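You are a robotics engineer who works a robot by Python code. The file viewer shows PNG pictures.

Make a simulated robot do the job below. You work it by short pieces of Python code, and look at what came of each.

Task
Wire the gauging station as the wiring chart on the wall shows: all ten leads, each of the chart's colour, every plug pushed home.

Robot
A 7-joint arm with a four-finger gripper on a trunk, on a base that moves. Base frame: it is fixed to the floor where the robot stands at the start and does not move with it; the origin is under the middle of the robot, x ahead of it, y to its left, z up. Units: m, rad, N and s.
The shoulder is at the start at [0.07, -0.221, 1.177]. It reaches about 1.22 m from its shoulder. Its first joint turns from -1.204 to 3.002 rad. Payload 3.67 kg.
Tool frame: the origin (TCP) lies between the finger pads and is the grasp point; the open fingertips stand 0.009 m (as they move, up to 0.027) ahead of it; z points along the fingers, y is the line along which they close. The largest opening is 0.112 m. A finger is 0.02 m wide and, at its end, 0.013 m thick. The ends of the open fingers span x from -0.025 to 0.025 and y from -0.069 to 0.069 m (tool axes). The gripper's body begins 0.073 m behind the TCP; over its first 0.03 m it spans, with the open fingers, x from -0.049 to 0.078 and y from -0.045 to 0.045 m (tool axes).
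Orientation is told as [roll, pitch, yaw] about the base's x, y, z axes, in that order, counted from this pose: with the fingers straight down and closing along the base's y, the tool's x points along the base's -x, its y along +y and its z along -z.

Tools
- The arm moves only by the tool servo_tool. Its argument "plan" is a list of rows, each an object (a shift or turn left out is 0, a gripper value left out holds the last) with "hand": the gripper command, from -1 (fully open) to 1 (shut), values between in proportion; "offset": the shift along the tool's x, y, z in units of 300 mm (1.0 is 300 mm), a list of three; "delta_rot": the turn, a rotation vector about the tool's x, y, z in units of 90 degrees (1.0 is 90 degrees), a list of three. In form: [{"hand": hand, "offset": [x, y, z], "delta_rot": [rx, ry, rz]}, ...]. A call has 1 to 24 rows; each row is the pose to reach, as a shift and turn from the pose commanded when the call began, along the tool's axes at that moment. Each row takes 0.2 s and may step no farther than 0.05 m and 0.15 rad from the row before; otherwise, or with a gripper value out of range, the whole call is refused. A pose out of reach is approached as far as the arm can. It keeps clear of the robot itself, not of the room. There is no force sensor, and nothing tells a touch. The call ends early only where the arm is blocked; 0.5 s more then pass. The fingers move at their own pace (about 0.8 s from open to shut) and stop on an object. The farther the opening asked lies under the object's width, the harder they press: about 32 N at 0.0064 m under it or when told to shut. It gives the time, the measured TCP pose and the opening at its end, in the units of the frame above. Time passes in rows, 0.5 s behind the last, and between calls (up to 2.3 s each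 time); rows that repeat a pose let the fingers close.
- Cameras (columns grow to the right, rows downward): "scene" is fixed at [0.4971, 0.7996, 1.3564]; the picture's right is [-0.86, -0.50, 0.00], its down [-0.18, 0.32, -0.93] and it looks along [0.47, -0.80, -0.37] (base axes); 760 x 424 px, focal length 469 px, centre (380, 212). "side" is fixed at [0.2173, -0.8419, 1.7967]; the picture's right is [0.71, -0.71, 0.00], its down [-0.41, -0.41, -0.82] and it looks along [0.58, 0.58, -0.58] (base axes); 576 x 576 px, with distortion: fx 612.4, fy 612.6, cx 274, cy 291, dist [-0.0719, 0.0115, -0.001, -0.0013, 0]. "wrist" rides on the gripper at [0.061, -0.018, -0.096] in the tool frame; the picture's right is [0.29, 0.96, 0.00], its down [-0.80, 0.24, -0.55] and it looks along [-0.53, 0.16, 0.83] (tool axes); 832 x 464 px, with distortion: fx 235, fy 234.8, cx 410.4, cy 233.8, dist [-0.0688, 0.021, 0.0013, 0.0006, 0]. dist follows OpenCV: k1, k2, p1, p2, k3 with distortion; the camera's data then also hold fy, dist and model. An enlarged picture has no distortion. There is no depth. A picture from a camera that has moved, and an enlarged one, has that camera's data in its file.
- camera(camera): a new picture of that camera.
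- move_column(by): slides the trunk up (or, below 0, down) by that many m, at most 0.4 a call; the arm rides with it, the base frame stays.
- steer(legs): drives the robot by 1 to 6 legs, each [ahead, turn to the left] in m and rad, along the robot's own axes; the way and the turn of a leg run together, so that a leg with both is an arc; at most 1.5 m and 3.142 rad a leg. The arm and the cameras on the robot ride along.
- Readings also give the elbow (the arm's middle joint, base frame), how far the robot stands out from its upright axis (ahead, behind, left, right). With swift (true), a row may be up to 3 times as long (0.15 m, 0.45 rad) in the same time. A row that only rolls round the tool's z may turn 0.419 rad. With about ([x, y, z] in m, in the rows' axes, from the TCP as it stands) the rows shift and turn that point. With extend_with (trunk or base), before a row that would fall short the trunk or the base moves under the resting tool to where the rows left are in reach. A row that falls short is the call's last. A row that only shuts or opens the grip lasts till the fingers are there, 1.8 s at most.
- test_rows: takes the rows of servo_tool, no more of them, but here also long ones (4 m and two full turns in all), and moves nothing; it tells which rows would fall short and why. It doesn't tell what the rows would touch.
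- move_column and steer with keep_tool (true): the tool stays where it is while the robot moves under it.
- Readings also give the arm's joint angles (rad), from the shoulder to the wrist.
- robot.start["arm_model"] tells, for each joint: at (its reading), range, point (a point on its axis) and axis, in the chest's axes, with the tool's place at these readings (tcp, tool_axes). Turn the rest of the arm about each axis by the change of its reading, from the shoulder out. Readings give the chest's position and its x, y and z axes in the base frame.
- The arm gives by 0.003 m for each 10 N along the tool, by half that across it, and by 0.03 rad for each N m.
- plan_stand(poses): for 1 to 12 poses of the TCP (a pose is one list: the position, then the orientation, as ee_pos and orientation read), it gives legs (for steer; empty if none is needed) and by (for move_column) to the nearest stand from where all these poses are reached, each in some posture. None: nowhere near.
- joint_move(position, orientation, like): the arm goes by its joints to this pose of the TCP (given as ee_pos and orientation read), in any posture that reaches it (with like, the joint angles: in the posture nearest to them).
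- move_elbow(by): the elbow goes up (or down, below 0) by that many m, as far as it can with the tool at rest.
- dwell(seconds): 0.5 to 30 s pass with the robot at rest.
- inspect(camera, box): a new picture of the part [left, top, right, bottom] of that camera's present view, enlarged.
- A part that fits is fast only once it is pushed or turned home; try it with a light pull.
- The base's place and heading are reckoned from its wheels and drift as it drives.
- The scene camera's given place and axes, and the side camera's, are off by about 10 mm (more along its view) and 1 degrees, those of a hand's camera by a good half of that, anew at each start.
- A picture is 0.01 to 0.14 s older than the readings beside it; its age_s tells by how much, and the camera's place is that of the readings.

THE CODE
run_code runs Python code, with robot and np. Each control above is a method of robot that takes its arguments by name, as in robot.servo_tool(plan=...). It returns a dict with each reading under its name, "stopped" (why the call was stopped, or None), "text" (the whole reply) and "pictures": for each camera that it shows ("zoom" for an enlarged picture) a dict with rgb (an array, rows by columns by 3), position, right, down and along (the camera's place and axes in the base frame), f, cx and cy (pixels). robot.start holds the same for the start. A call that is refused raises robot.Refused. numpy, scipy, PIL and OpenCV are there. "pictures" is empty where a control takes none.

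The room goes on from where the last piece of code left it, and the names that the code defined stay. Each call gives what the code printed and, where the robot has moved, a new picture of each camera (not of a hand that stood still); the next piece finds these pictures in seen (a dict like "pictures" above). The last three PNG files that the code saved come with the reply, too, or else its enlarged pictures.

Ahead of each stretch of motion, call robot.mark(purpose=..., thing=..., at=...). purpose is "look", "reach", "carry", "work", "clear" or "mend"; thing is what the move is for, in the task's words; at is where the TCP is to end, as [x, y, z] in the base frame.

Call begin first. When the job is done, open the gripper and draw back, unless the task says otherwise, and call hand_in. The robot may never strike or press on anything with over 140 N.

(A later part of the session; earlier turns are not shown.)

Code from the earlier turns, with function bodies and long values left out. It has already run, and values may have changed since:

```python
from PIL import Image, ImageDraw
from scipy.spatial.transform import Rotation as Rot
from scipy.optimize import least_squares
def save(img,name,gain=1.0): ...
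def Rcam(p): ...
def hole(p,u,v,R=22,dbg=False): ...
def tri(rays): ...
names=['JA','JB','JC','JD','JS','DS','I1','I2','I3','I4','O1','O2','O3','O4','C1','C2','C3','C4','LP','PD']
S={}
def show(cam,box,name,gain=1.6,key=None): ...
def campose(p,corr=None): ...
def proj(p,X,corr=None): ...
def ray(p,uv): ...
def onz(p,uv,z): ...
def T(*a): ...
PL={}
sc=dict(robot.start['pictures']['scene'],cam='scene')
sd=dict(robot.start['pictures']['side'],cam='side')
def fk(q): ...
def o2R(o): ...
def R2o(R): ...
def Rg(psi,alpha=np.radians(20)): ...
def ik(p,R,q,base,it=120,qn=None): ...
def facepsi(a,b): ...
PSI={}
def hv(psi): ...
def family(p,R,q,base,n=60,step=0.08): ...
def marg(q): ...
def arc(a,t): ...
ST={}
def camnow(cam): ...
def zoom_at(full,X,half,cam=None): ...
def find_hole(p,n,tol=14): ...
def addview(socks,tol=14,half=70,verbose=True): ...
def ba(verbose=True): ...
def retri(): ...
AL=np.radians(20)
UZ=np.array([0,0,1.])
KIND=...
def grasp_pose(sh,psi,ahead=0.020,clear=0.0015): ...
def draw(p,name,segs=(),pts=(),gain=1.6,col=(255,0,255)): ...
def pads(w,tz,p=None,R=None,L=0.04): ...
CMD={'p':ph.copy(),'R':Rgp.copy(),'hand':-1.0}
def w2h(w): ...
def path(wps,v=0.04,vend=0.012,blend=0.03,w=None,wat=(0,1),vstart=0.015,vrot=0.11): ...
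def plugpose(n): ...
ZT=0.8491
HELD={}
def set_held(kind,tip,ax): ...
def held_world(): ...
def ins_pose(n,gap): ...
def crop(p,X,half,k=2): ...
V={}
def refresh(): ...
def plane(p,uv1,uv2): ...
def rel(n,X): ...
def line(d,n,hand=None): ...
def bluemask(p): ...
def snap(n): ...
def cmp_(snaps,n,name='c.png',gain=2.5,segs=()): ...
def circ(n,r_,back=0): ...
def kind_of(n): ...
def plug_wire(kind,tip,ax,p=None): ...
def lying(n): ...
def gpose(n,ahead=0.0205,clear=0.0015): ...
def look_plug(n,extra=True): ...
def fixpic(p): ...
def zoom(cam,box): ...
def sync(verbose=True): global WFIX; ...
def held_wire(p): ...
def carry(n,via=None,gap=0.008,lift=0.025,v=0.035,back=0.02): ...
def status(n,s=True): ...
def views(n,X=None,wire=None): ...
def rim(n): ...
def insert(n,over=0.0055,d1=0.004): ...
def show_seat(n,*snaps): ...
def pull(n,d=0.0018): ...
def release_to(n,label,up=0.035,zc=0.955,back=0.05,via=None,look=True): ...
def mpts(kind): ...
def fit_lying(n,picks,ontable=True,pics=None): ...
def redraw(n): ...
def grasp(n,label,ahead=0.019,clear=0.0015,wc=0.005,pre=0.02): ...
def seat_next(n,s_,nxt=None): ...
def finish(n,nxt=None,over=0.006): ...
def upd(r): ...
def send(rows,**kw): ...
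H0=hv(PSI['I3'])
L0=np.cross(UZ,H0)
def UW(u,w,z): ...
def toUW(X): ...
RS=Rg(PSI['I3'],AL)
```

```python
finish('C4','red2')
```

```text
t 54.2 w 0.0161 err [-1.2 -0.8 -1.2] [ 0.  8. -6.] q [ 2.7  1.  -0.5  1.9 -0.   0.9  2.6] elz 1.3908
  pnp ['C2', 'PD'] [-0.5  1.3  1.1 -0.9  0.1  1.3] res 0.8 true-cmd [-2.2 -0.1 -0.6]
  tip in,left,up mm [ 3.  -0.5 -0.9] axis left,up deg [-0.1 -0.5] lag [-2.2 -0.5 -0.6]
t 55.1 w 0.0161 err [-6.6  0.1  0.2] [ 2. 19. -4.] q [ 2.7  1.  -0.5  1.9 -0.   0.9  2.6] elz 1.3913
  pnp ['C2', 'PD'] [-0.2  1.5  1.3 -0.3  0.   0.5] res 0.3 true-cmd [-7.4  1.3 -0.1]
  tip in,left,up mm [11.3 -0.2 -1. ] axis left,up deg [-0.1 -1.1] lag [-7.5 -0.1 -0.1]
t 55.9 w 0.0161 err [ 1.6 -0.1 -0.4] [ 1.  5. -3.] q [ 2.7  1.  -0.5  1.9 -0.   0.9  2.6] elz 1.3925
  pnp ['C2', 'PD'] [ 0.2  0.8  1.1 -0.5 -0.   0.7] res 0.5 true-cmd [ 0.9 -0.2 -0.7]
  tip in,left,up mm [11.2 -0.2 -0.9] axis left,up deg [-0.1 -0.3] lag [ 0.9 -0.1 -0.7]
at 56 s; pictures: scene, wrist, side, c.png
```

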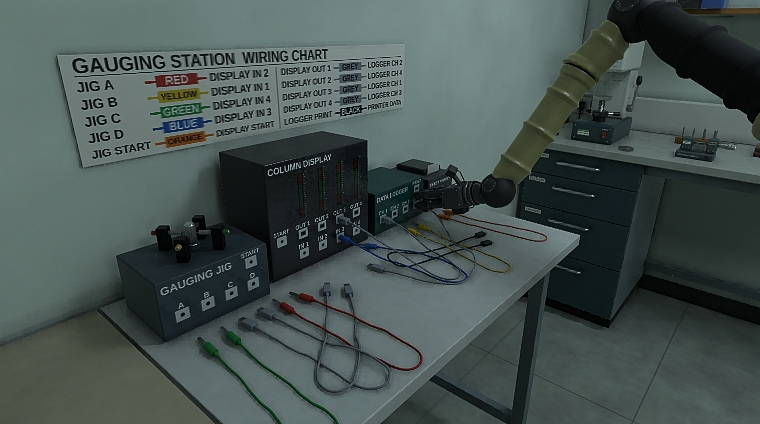

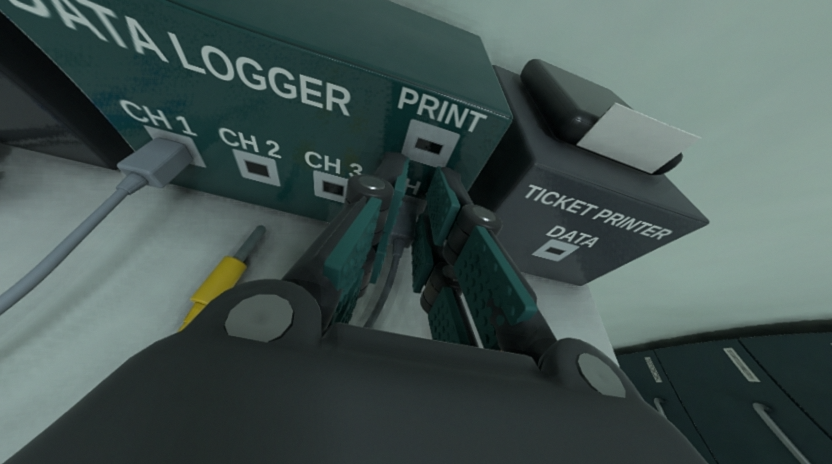

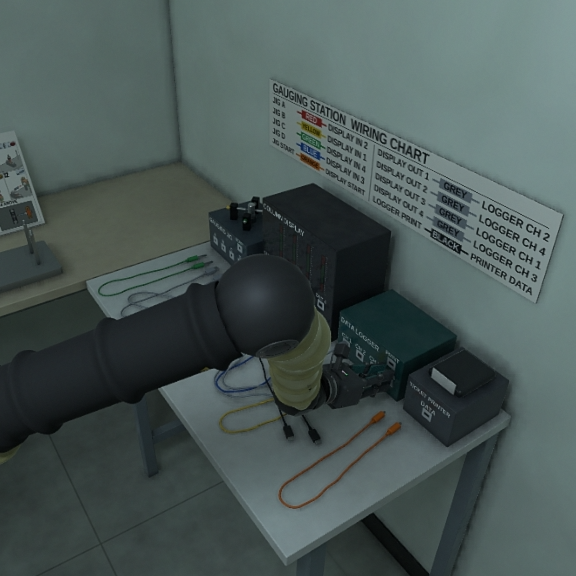

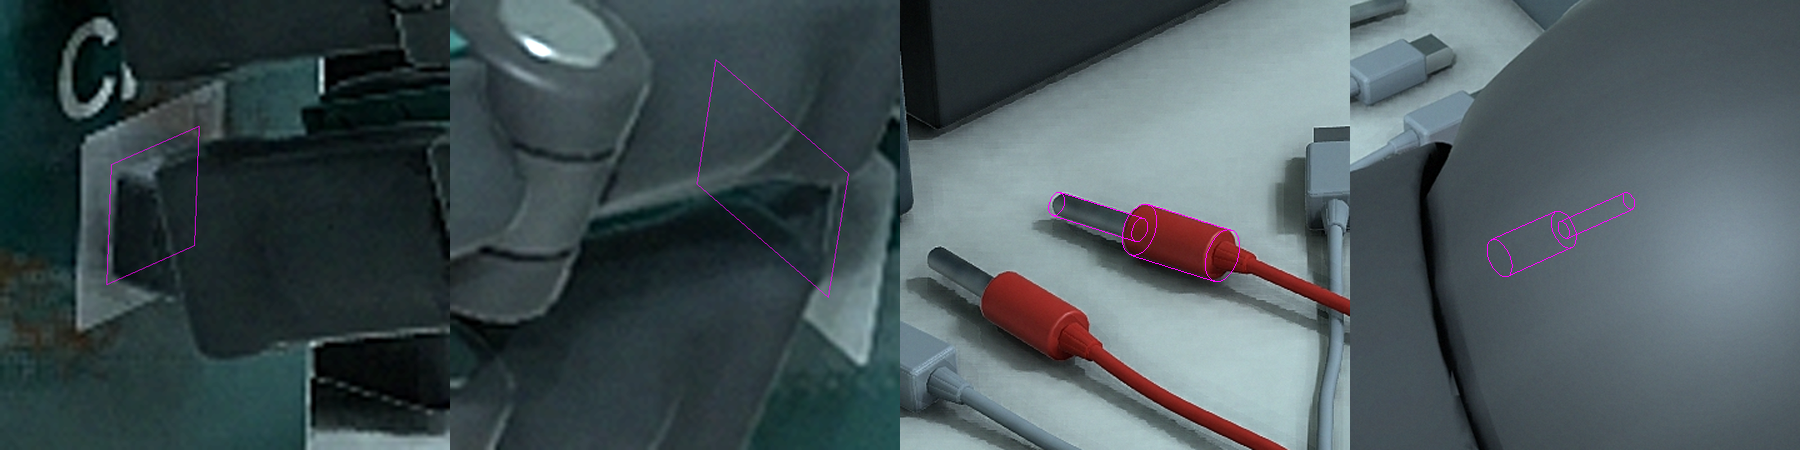

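```python
KIND['jack']['body']=0.028
release_to('red2','red lead',zc=0.965,back=0.07,via=[(UW(0.0,0.16,0.975),RS),(UW(0.24,0.17,0.975),RS)])
```

```text
t 57.4 w 0.0288 err [-0.6 -0.7 -1.1] [ 1.  5. -5.] q [ 2.8  1.  -0.6  2.  -0.   1.   2.6] elz 1.419
t 61.5 w 0.0288 err [-1.  -0.3  1.5] [ 0.  2. -2.] q [2.1 0.5 0.3 1.8 0.5 1.1 2.5] elz 1.3801
  pnp ['JS', 'DS', 'JD', 'O1', 'JC'] [-1.1 -0.4 -0.2  0.6  0.2 -0.1] res 1.5 true-cmd [-1.8 -1.7  0.8]
at 62 s; pictures: scene, wrist, side, v.png
```

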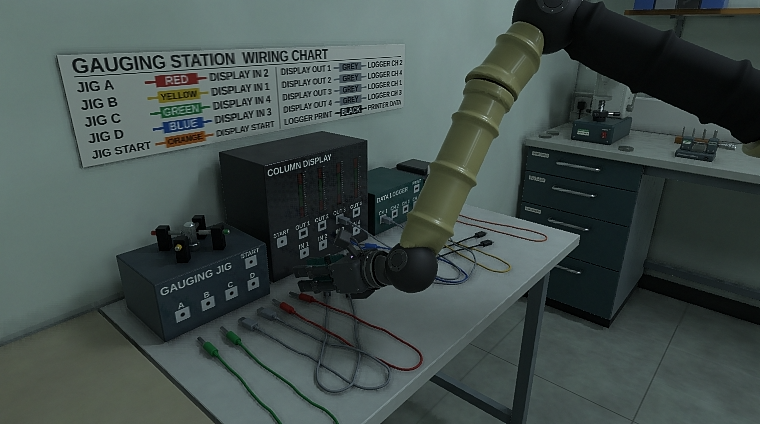

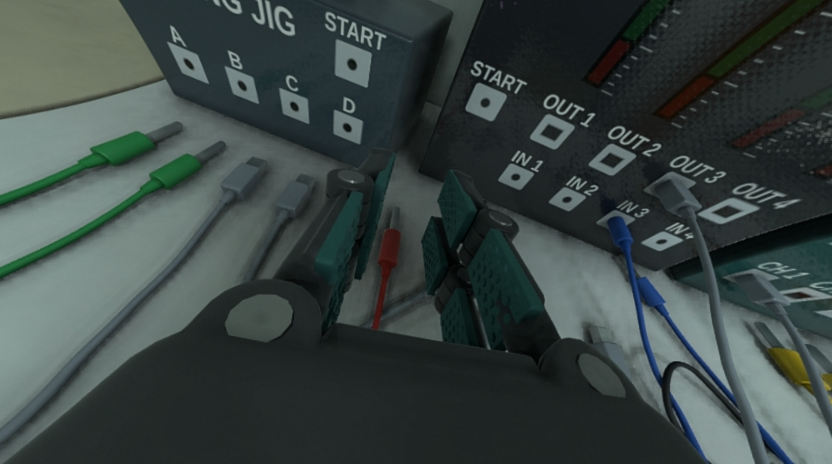

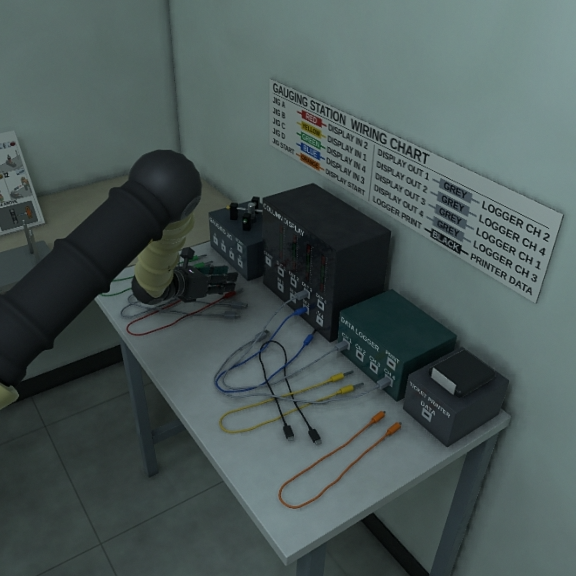

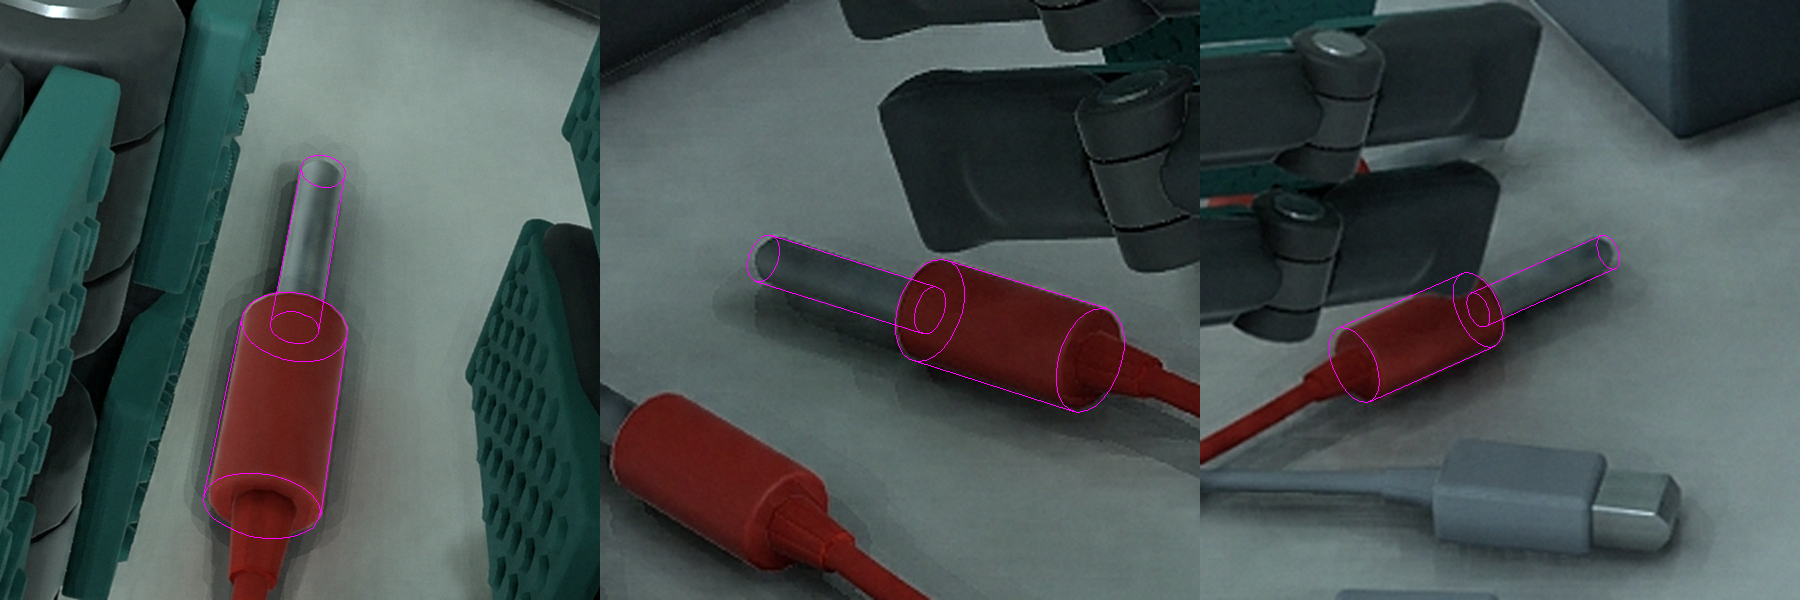

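```python
grasp('red2','red lead',ahead=0.0195)
carry('I2',lift=0.04,via=[(UW(0.30,0.17,0.945),RS),(UW(0.22,0.16,0.935),RS)],back=0.02)
```

```text
t 63.1 w 0.0139 err [ 0.6 -0.5 -0.9] [-0.  2. -1.] q [2.  0.5 0.3 1.7 0.5 1.2 2.5] elz 1.348
  pnp ['JD', 'JC', 'I1', 'JB', 'I2'] [-0.6 -0.5  0.7 -0.6 -0.1  0.7] res 1.1 true-cmd [-1.5 -1.4  0.8]
  held {'kind': 'jack', 'tip': array([-0.0039,  0.    ,  0.0722]), 'ax': array([0.2883, 0.    , 0.9575]), 'label': 'red lead'}
t 66.1 w 0.0139 err [ 0.  -0.6 -0.6] [ 4.  3. -2.] q [2.1 0.6 0.2 1.8 0.5 1.2 2.5] elz 1.3761
  pnp ['O2', 'O1', 'I1', 'DS', 'O4'] [ 0.6  1.1  0.8  0.2 -0.2 -0. ] res 3.2 true-cmd [-1.8 -1.   0.7]
  tip in,left,up mm [-9.6 -1.3  0.5] axis left,up deg [ 0.  -0.1] lag [-1.6 -1.4  0.7]
at 66 s; pictures: scene, wrist, side, v.png
```

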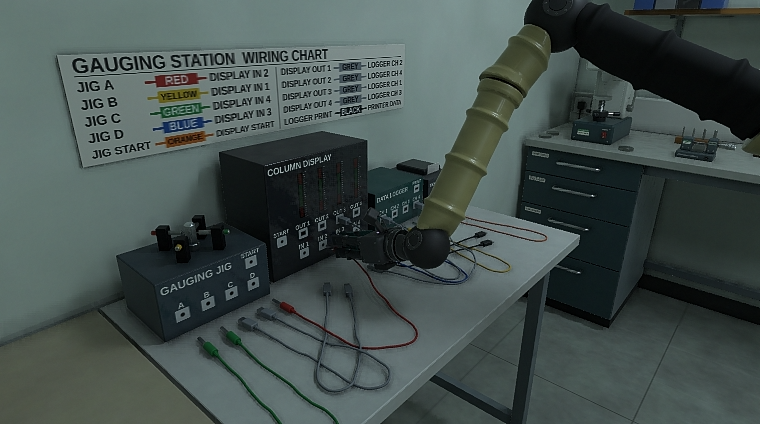

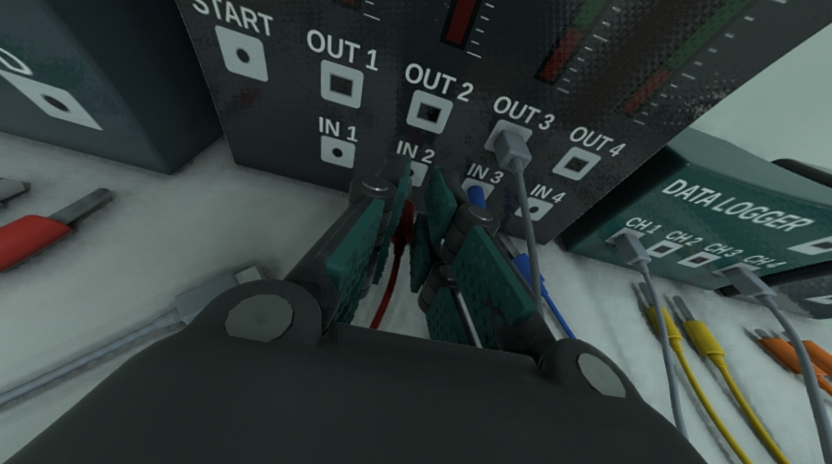

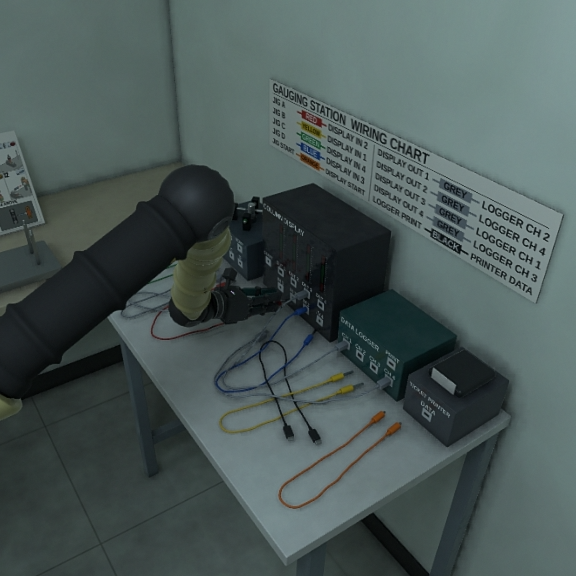

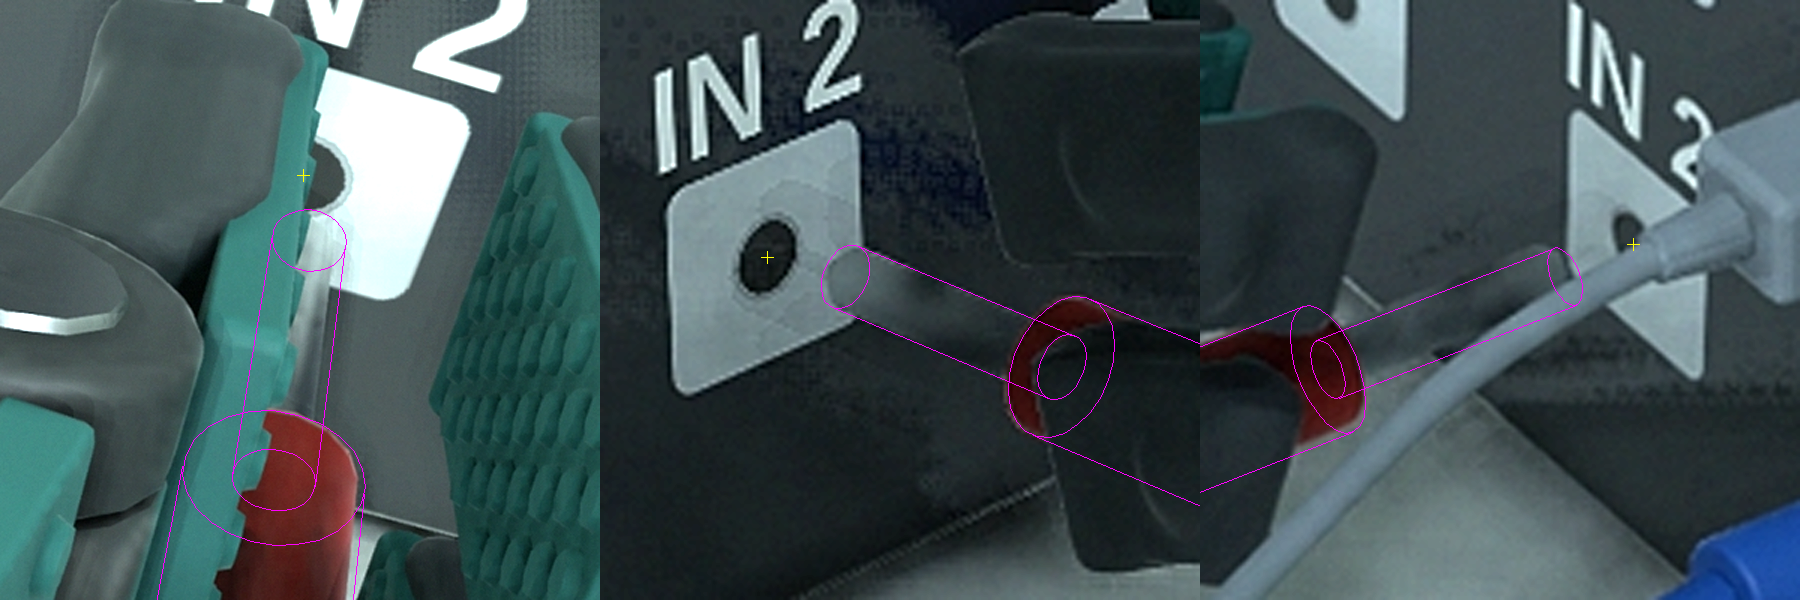

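```python
def nudge(tl=0,tu=0,sl=None,su=None,fwd=0):
    "mm: real tip (and shoulder) left of / above the drawn outline"
    tip,ax=held_world(); l=np.cross(UZ,ax); l/=np.linalg.norm(l); L=KIND[HELD['kind']]['pin']
    sl=tl if sl is None else sl; su=tu if su is None else su
    t2=tip+(tl*l+tu*UZ+fwd*ax)/1000; s2=tip-L*ax+(sl*l+su*UZ+fwd*ax)/1000; a2=(t2-s2)/np.linalg.norm(t2-s2)
    HELD.update(tip=ST['R'].T@(t2-ST['p']),ax=ST['R'].T@a2)
nudge(0.9,-0.1,0.55,-0.1); status('I2',False)
p=zoom('scene',[340,235,467,306]); save(p['rgb'],'a.png',2); V['a']=p
finish('I2',over=0.0065)
```

```text
tip in,left,up mm [-9.6 -0.4  0.4] axis left,up deg [ 0.7 -0.1] lag [-1.6 -1.4  0.7]
t 67.1 w 0.0139 err [-0.9 -0.3 -0.6] [-4.  2. -0.] q [2.1 0.6 0.2 1.8 0.5 1.2 2.5] elz 1.3721
  pnp ['O2', 'O1', 'I1', 'DS', 'O4'] [-1.   0.8  1.   0.7 -0.2 -0.1] res 2.3 true-cmd [-2.1 -0.9 -0. ]
  tip in,left,up mm [ 3.7  0.1 -0.7] axis left,up deg [0.1 0. ] lag [-1.9 -1.2 -0. ]
t 68.4 w 0.0139 err [-5.4  0.3  1.4] [-3. 13. -0.] q [2.1 0.6 0.2 1.7 0.5 1.1 2.5] elz 1.3702
  pnp ['O1', 'DS', 'I1', 'O4'] [-1.3 -0.1  0.5 -0.   0.   1.3] res 1.1 true-cmd [-7.7  0.4  0.8]
  tip in,left,up mm [30.2  0.2 -0.3] axis left,up deg [ 0.  -0.4] lag [-7.7 -1.   0.8]
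t 69.0 w 0.0139 err [ 2.5 -1.4  0.9] [-2.  2. -1.] q [2.1 0.6 0.2 1.7 0.5 1.2 2.5] elz 1.3672
  pnp ['O1', 'DS', 'I1'] [-0.8 -1.   1.5  0.3 -0.2  0.1] res 0.9 true-cmd [ 0.1 -1.2  0.5]
  tip in,left,up mm [30.   0.1 -0. ] axis left,up deg [0.  0.2] lag [ 0.3 -1.1  0.5]
at 69 s; pictures: scene, wrist, side, a.png, c.png
```

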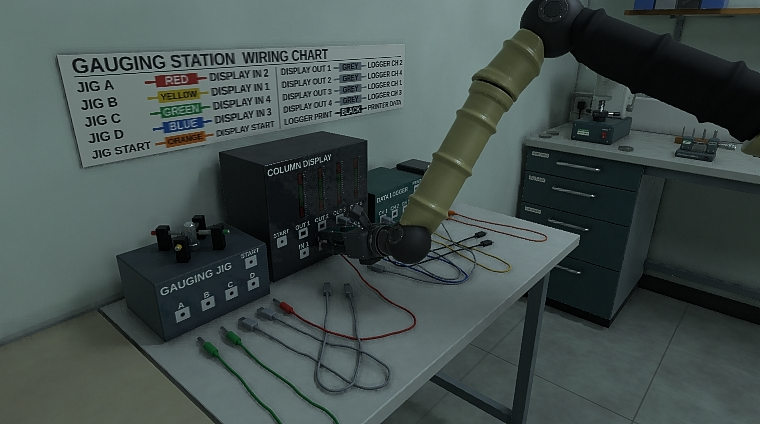

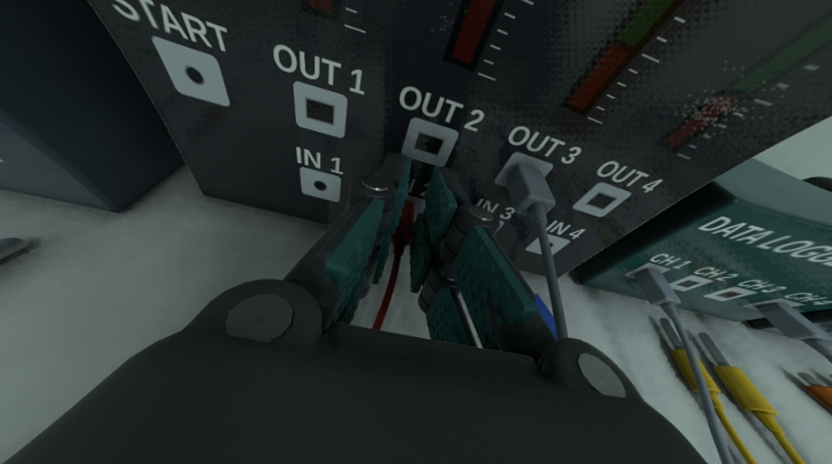

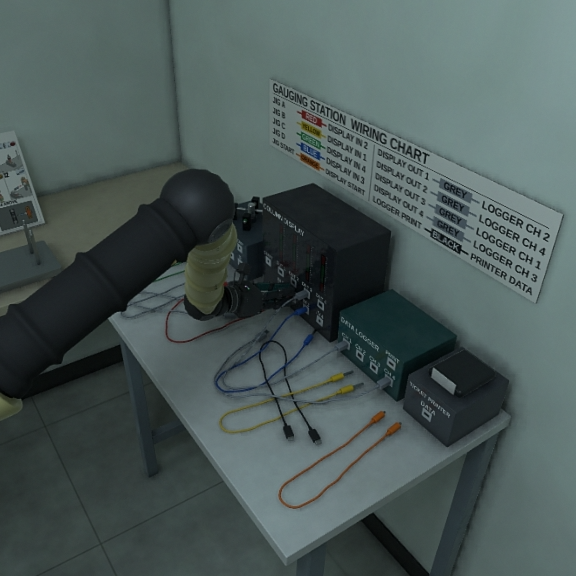

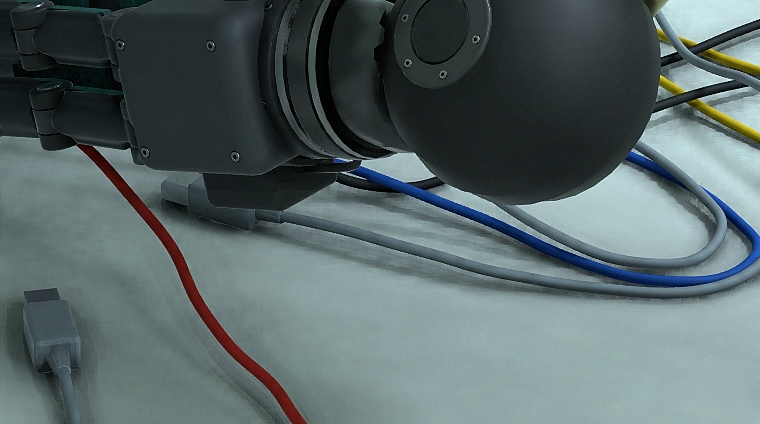

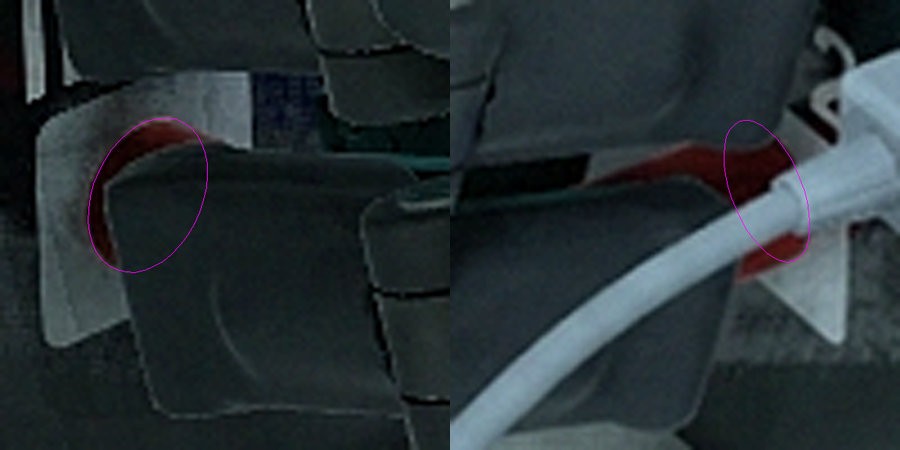

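```python
def find(X,half=160):
    V['s']=crop(zoom_at(sc,X,64),X,half,300/half); V['d']=crop(zoom_at(sd,X,48),X,half,300/half)
    out=Image.new('RGB',(1200,600))
    for i,k in enumerate('sd'): out.paste(draw(V[k],None,gain=2),(600*i,0))
    out.save('c.png')
def fit2(n,picks,**kw):
    fit_lying(n,[(c,m,(a-600 if c=='d' else a),b) for c,m,a,b in picks],**kw)
find(onz(sc,(377,268),ZT+0.007))
```

```text
at 69 s; pictures: c.png
```

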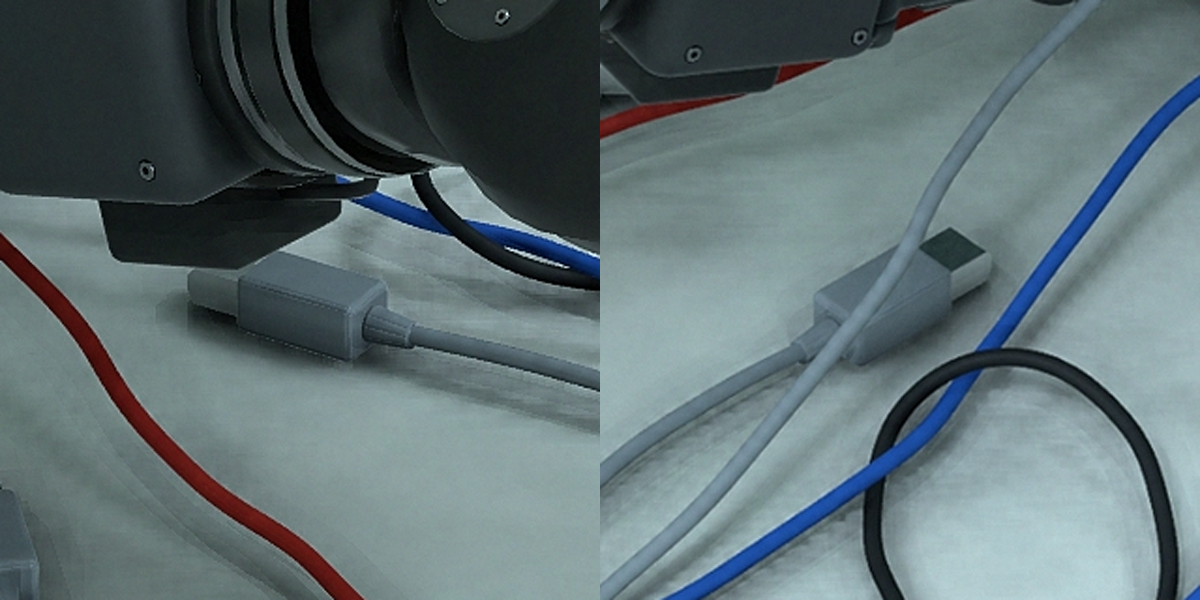

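```python
def fit_lying(n,picks,ontable=True,pics=None):
    "picks: (view, model point, u, v); u is taken modulo the 600 px tile"
    pics=pics or V; kind=kind_of(n); M=mpts(kind); k=KIND[kind]
    picks=[(c,m,a%600 if c in('w','s','d') else a,b) for c,m,a,b in picks]
    def pose(x): ax=np.array([np.cos(x[4])*np.cos(x[3]),np.cos(x[4])*np.sin(x[3]),np.sin(x[4])]); return x[:3],ax
    def res(x):
        t,ax=pose(x); l=np.cross(UZ,ax); l/=np.linalg.norm(l); u=np.cross(ax,l); r=[]
        for c,m,a,b in picks:
            q=M[m]; X=t-q[0]*ax+q[1]*l+q[2]*u; p=pics[c]; sc_=p['f']/np.linalg.norm(X-p['position'])
            r+=list((proj(p,X)-(a,b))/sc_/0.0005)
        zc=(t-(k['pin']+k['body']/2)*ax)[2]
        r+=[(zc-ZT-k['h']-0.0002)/(0.0006 if ontable else 0.02),(x[4]+0.015)/(0.03 if ontable else 0.5)]
        return np.array(r)
    c,m,a,b=picks[0]; t0=onz(pics[c],(a,b),ZT+0.007)
    s=min((least_squares(res,np.r_[t0,ps,0],x_scale=[.001]*3+[.02]*2) for ps in(0,1.5,-1.5,3)),key=lambda s:s.cost)
    t,ax=pose(s.x); PL[n]=(t,t-M['e'][0]*ax); print(n,'tip',t,'uw',toUW(t)[:2],'yaw,pitch',np.degrees(s.x[3:]).round(1),'max res',np.abs(s.fun).max().round(1),'zc',((t-(k['pin']+k['body']/2)*ax)[2]-ZT).round(4))
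fit_lying('greyM2',[('d','tl',950,227),('d','tr',987,253),('d','e',803,350),('s','e',411,334),('s','tl',192,272)])
release_to('greyM2','grey lead',zc=0.95,up=0.04)
```

```text
greyM2 tip [ 1.0071 -0.0111  0.8553] uw [0.1726 0.1014] yaw,pitch [-0.3 -1.9] max res 1.1 zc 0.007
t 70.3 w 0.0288 err [0.1 0.3 0.2] [-2. -1.  2.] q [2.2 0.6 0.2 1.8 0.5 1.2 2.5] elz 1.3894
t 72.2 w 0.0288 err [-1.3  0.   0.9] [ 3.  2. -3.] q [2.3 0.7 0.1 2.1 0.2 1.2 2.6] elz 1.4026
  pnp ['O2', 'O1', 'I4', 'I1', 'DS'] [-0.7  0.8  0.3 -0.6 -0.1  0.5] res 1.2 true-cmd [-1.6 -0.8  2. ]
at 72 s; pictures: scene, wrist, side, v.png
```

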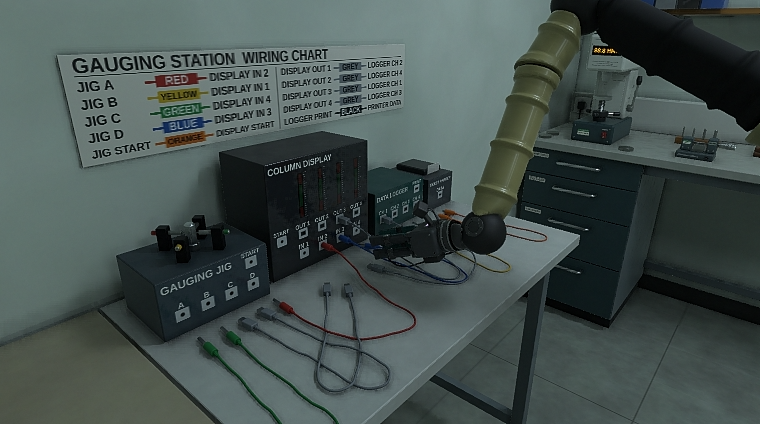

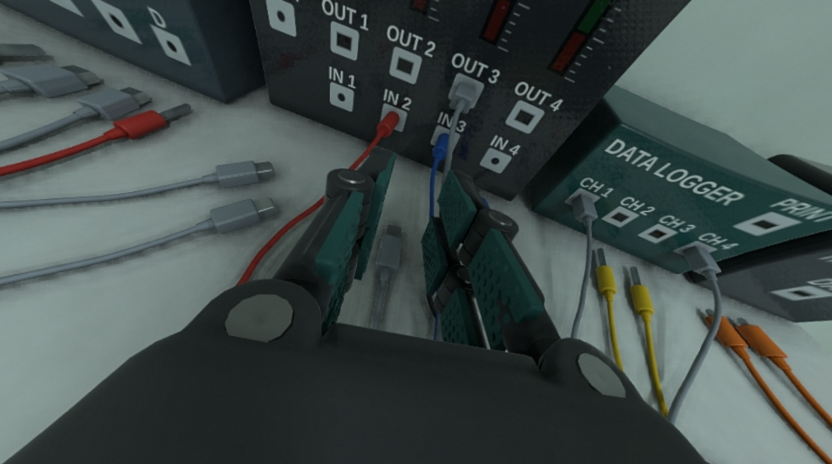

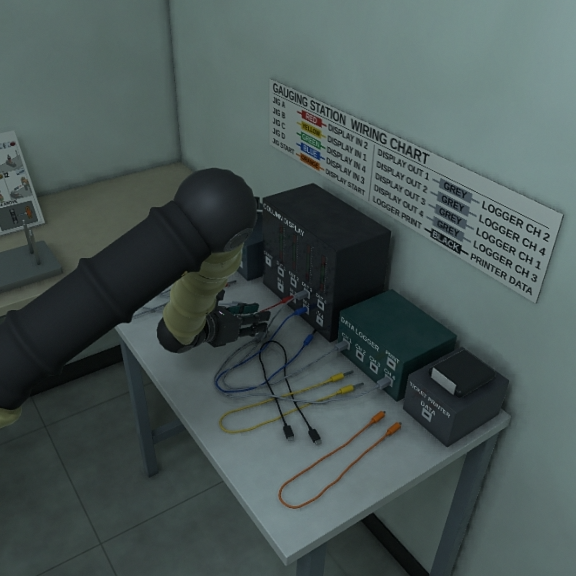

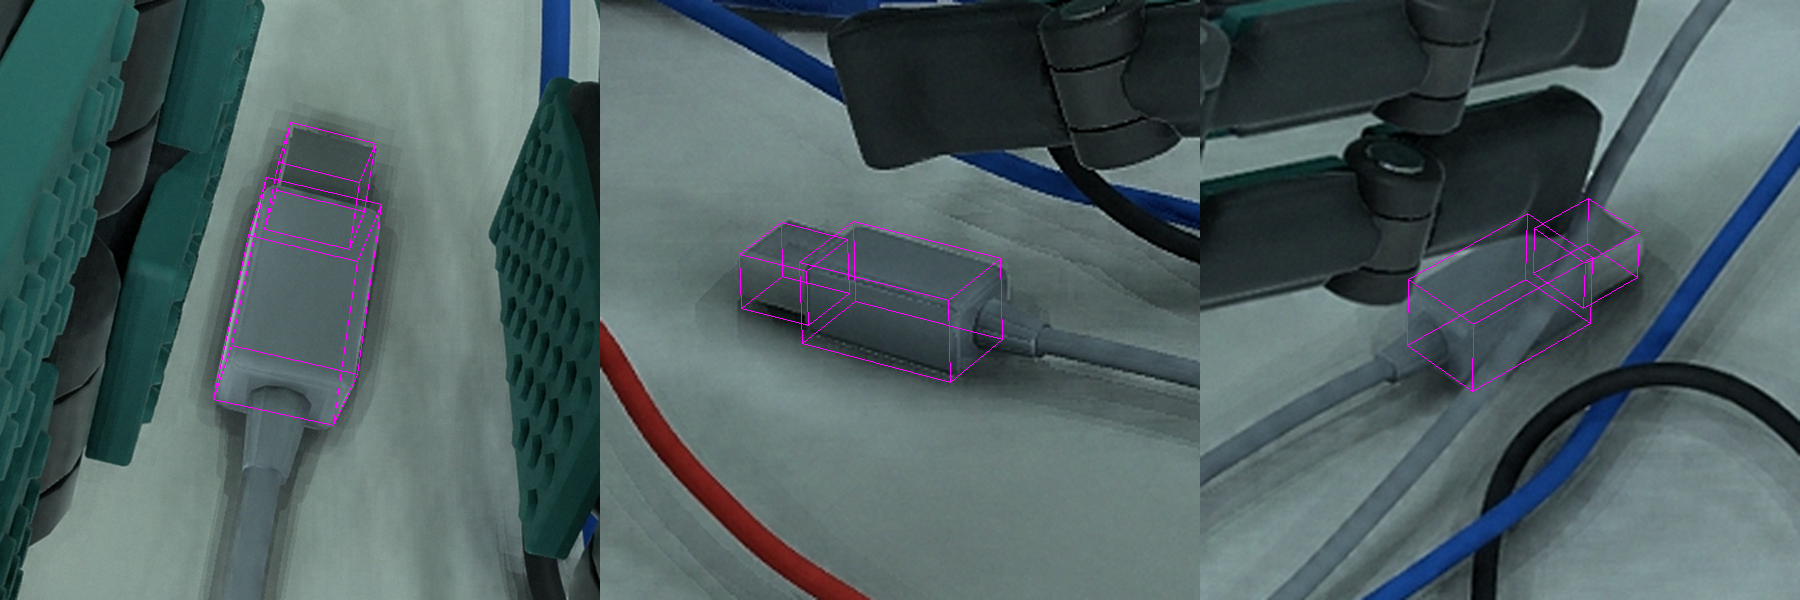

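```python
fit_lying('greyM2',[('w','tl',290,128),('w','tr',375,148),('w','e',262,470),('s','tl',742,256),('s','tr',790,221),('s','e',1042,342),('d','e',1388,365)])
def side_in(n,d,w=0.024,z0=0.017,ahead=0.019):
    "come down d to the left (negative: right) of the plug, then slide over it just above its top"
    pg,Rq=gpose(n,ahead); l=-Rq[:,1]; up=(CMD['p']-pg)[2]
    send(path([(pg+d*l+(up-0.005)*UZ,Rq),(pg+d*l+z0*UZ,Rq),(pg+0.0135*UZ,Rq)],v=0.012,vstart=0.01,vend=0.006,blend=0.004,w=w))
side_in('greyM2',0.014); look_plug('greyM2')
```

```text
greyM2 tip [ 1.0069 -0.0113  0.8553] uw [0.1723 0.1015] yaw,pitch [-1.2 -1.7] max res 1.3 zc 0.0069
t 73.7 w 0.0237 err [0.3 1.1 0.3] [ 4. -0.  2.] q [2.2 0.7 0.1 2.  0.2 1.2 2.6] elz 1.3837
  pnp ['O2', 'I4', 'I1'] [-0.7  0.4  1.  -0.2 -0.1  0.2] res 4.0 true-cmd [-1.6  0.1  0.5]
at 74 s; pictures: scene, wrist, side, v.png
```

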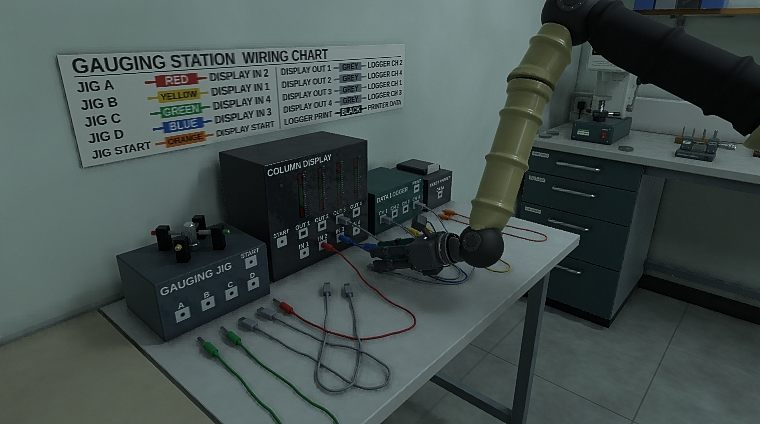

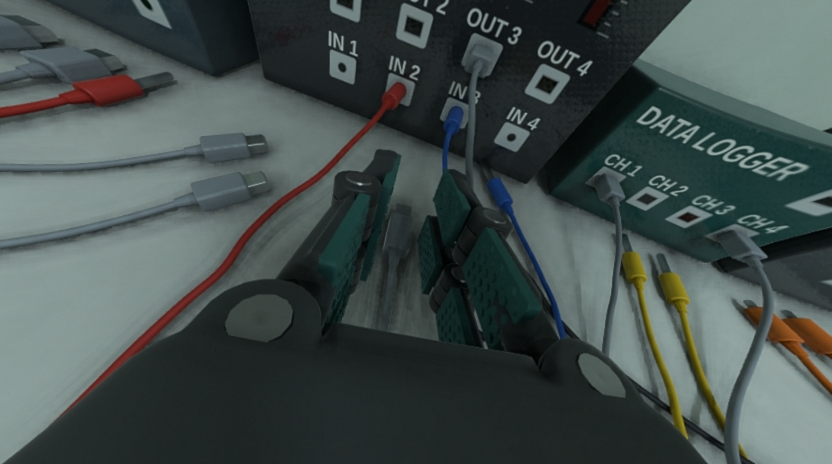

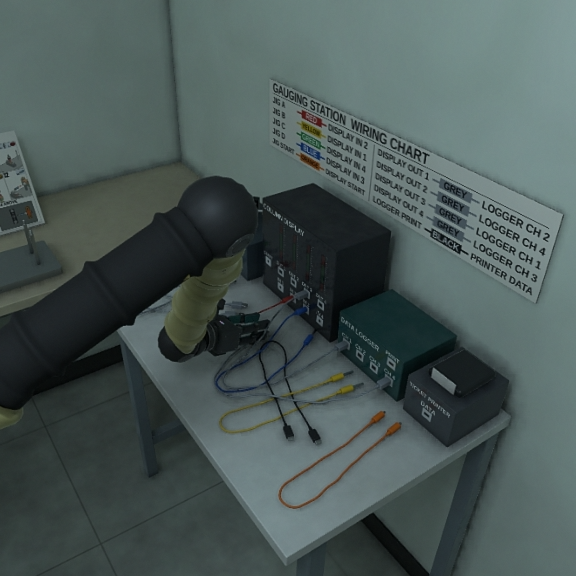

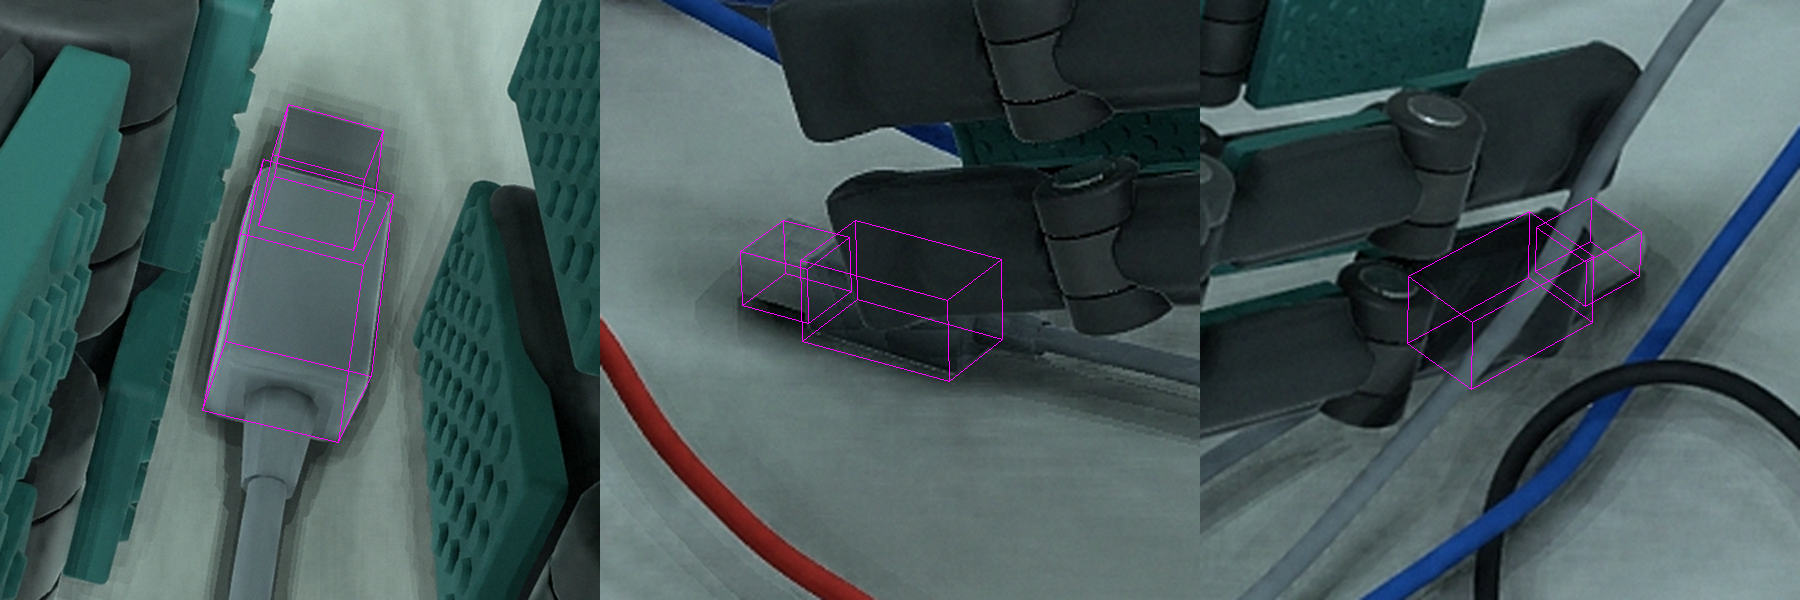

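```python
grasp('greyM2','grey lead')
carry('O2',lift=0.02,via=[(UW(0.20,0.13,0.95),RS)],back=0.03)
```

```text
t 74.9 w 0.016 err [ 0.8 -0.2  0.8] [4. 2. 1.] q [2.2 0.7 0.1 2.  0.2 1.2 2.6] elz 1.372
  pnp ['I4', 'I1'] [-1.   0.3  1.3  0.5 -0.2 -0.1] res 0.4 true-cmd [-1.8 -0.3  1. ]
  held {'kind': 'grey', 'tip': array([-0.0102,  0.    ,  0.0552]), 'ax': array([0.315 , 0.    , 0.9491]), 'label': 'grey lead'}
t 77.1 w 0.016 err [ 0.8 -0.1  0.5] [ 3. -1. -1.] q [2.2 0.6 0.2 1.8 0.5 1.1 2.5] elz 1.4069
  pnp ['O1', 'DS', 'I1', 'O4', 'JD'] [-0.5  0.4  1.7  0.9 -0.1  0.5] res 0.7 true-cmd [-1.4 -0.   0.5]
  tip in,left,up mm [-9.4 -0.2  0.4] axis left,up deg [ 0.  -0.1] lag [-1.4 -0.3  0.5]
at 77 s; pictures: scene, wrist, side, v.png
```

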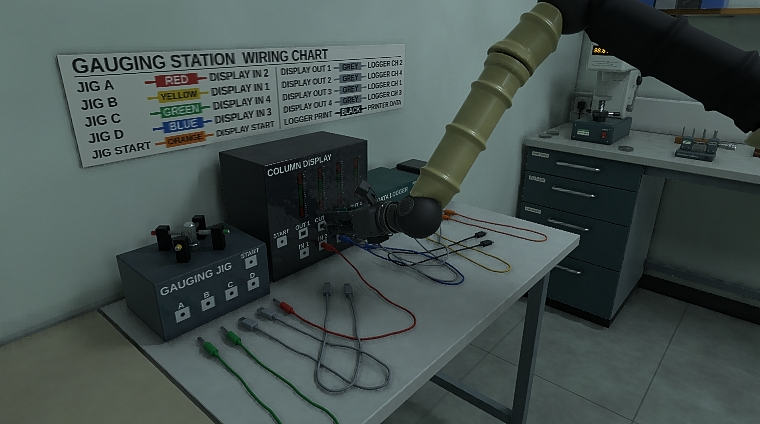

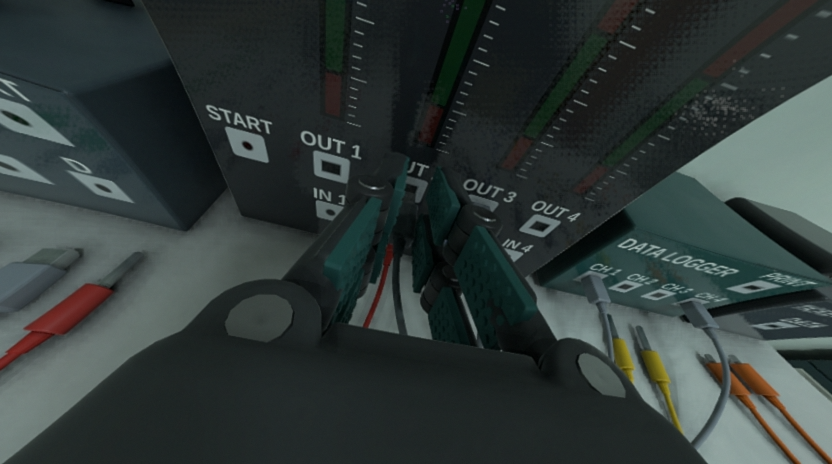

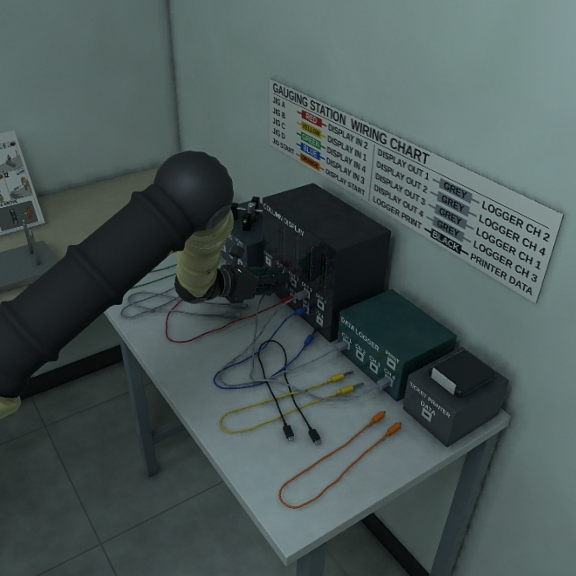

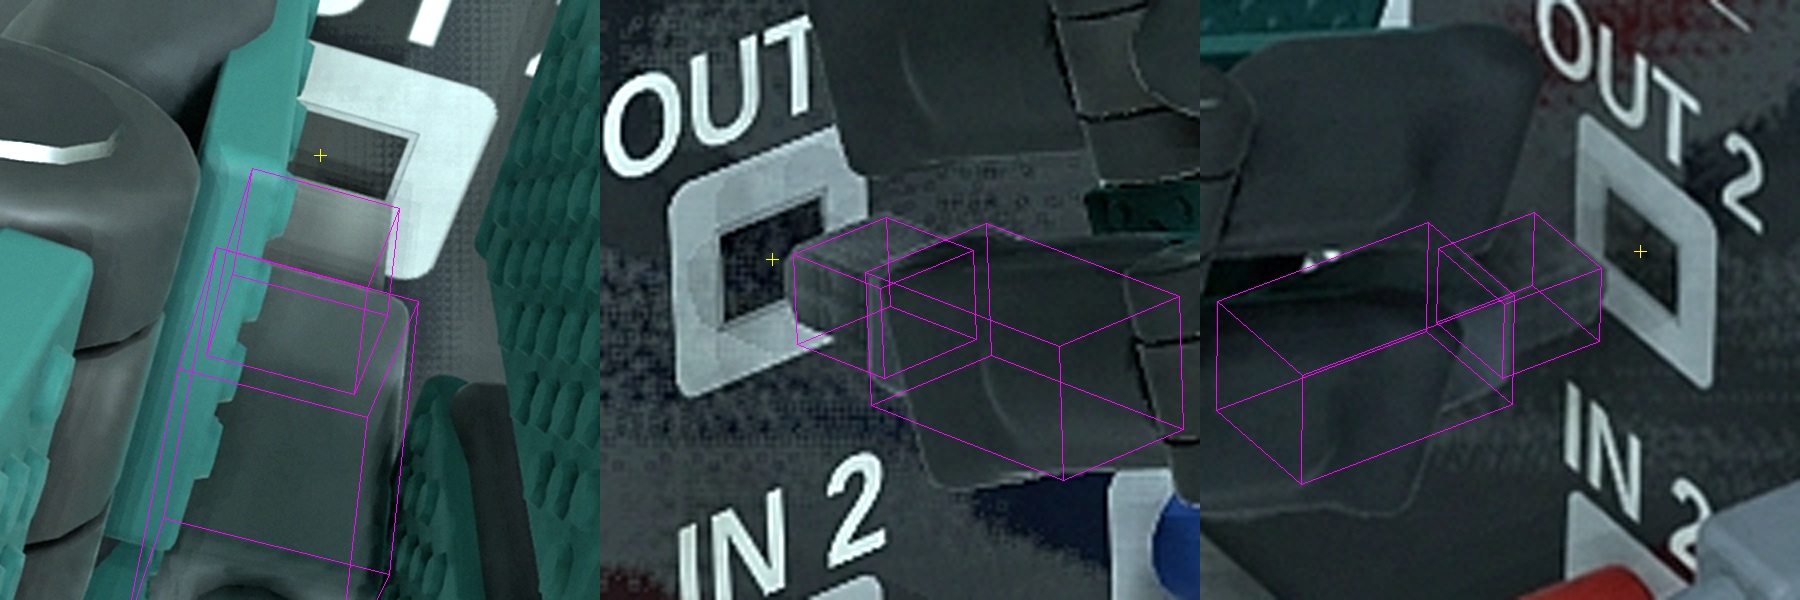

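```python
finish('O2','yellow1')
p=zoom('side',[195,310,405,460]); save(p['rgb'],'a.png',1.7)
p=zoom('scene',[350,200,540,306]); save(p['rgb'],'b.png',1.9)
```

```text
t 78.0 w 0.016 err [-1.5 -0.5 -1.6] [ 2.  5. -2.] q [2.2 0.6 0.2 1.8 0.5 1.1 2.4] elz 1.4046
  pnp ['O1', 'DS', 'O4', 'JD'] [-1.3  0.1 -0.4  0.6  0.4  0.3] res 1.6 true-cmd [-3.2  0.1 -0.3]
  tip in,left,up mm [ 2.2 -0.3 -0.8] axis left,up deg [-0.  -0.2] lag [-3.2 -0.5 -0.3]
t 78.9 w 0.016 err [-5.1  1.3  0. ] [ 3. 11. -4.] q [2.2 0.6 0.2 1.8 0.5 1.1 2.4] elz 1.402
  pnp ['O1', 'DS', 'O4', 'JD'] [ 0.4  0.4  1.1 -0.2  0.1  1.1] res 0.6 true-cmd [-7.2  0.8  0.1]
  tip in,left,up mm [11.9 -0.4 -0.9] axis left,up deg [-0.1 -0.7] lag [-7.2 -0.5  0.1]
t 79.7 w 0.016 err [ 2.9 -0.8 -0.6] [ 3. -2. -2.] q [2.2 0.6 0.2 1.8 0.5 1.1 2.4] elz 1.3982
  pnp ['O1', 'DS', 'O4', 'JD', 'C2'] [-1.  -0.6  0.1  1.   0.3 -0.8] res 1.0 true-cmd [ 0.4 -0.8 -0.5]
  tip in,left,up mm [11.8 -0.4 -0.7] axis left,up deg [0.1 0.2] lag [ 0.6 -0.7 -0.5]
at 80 s; pictures: scene, wrist, side, c.png, a.png, b.png
```

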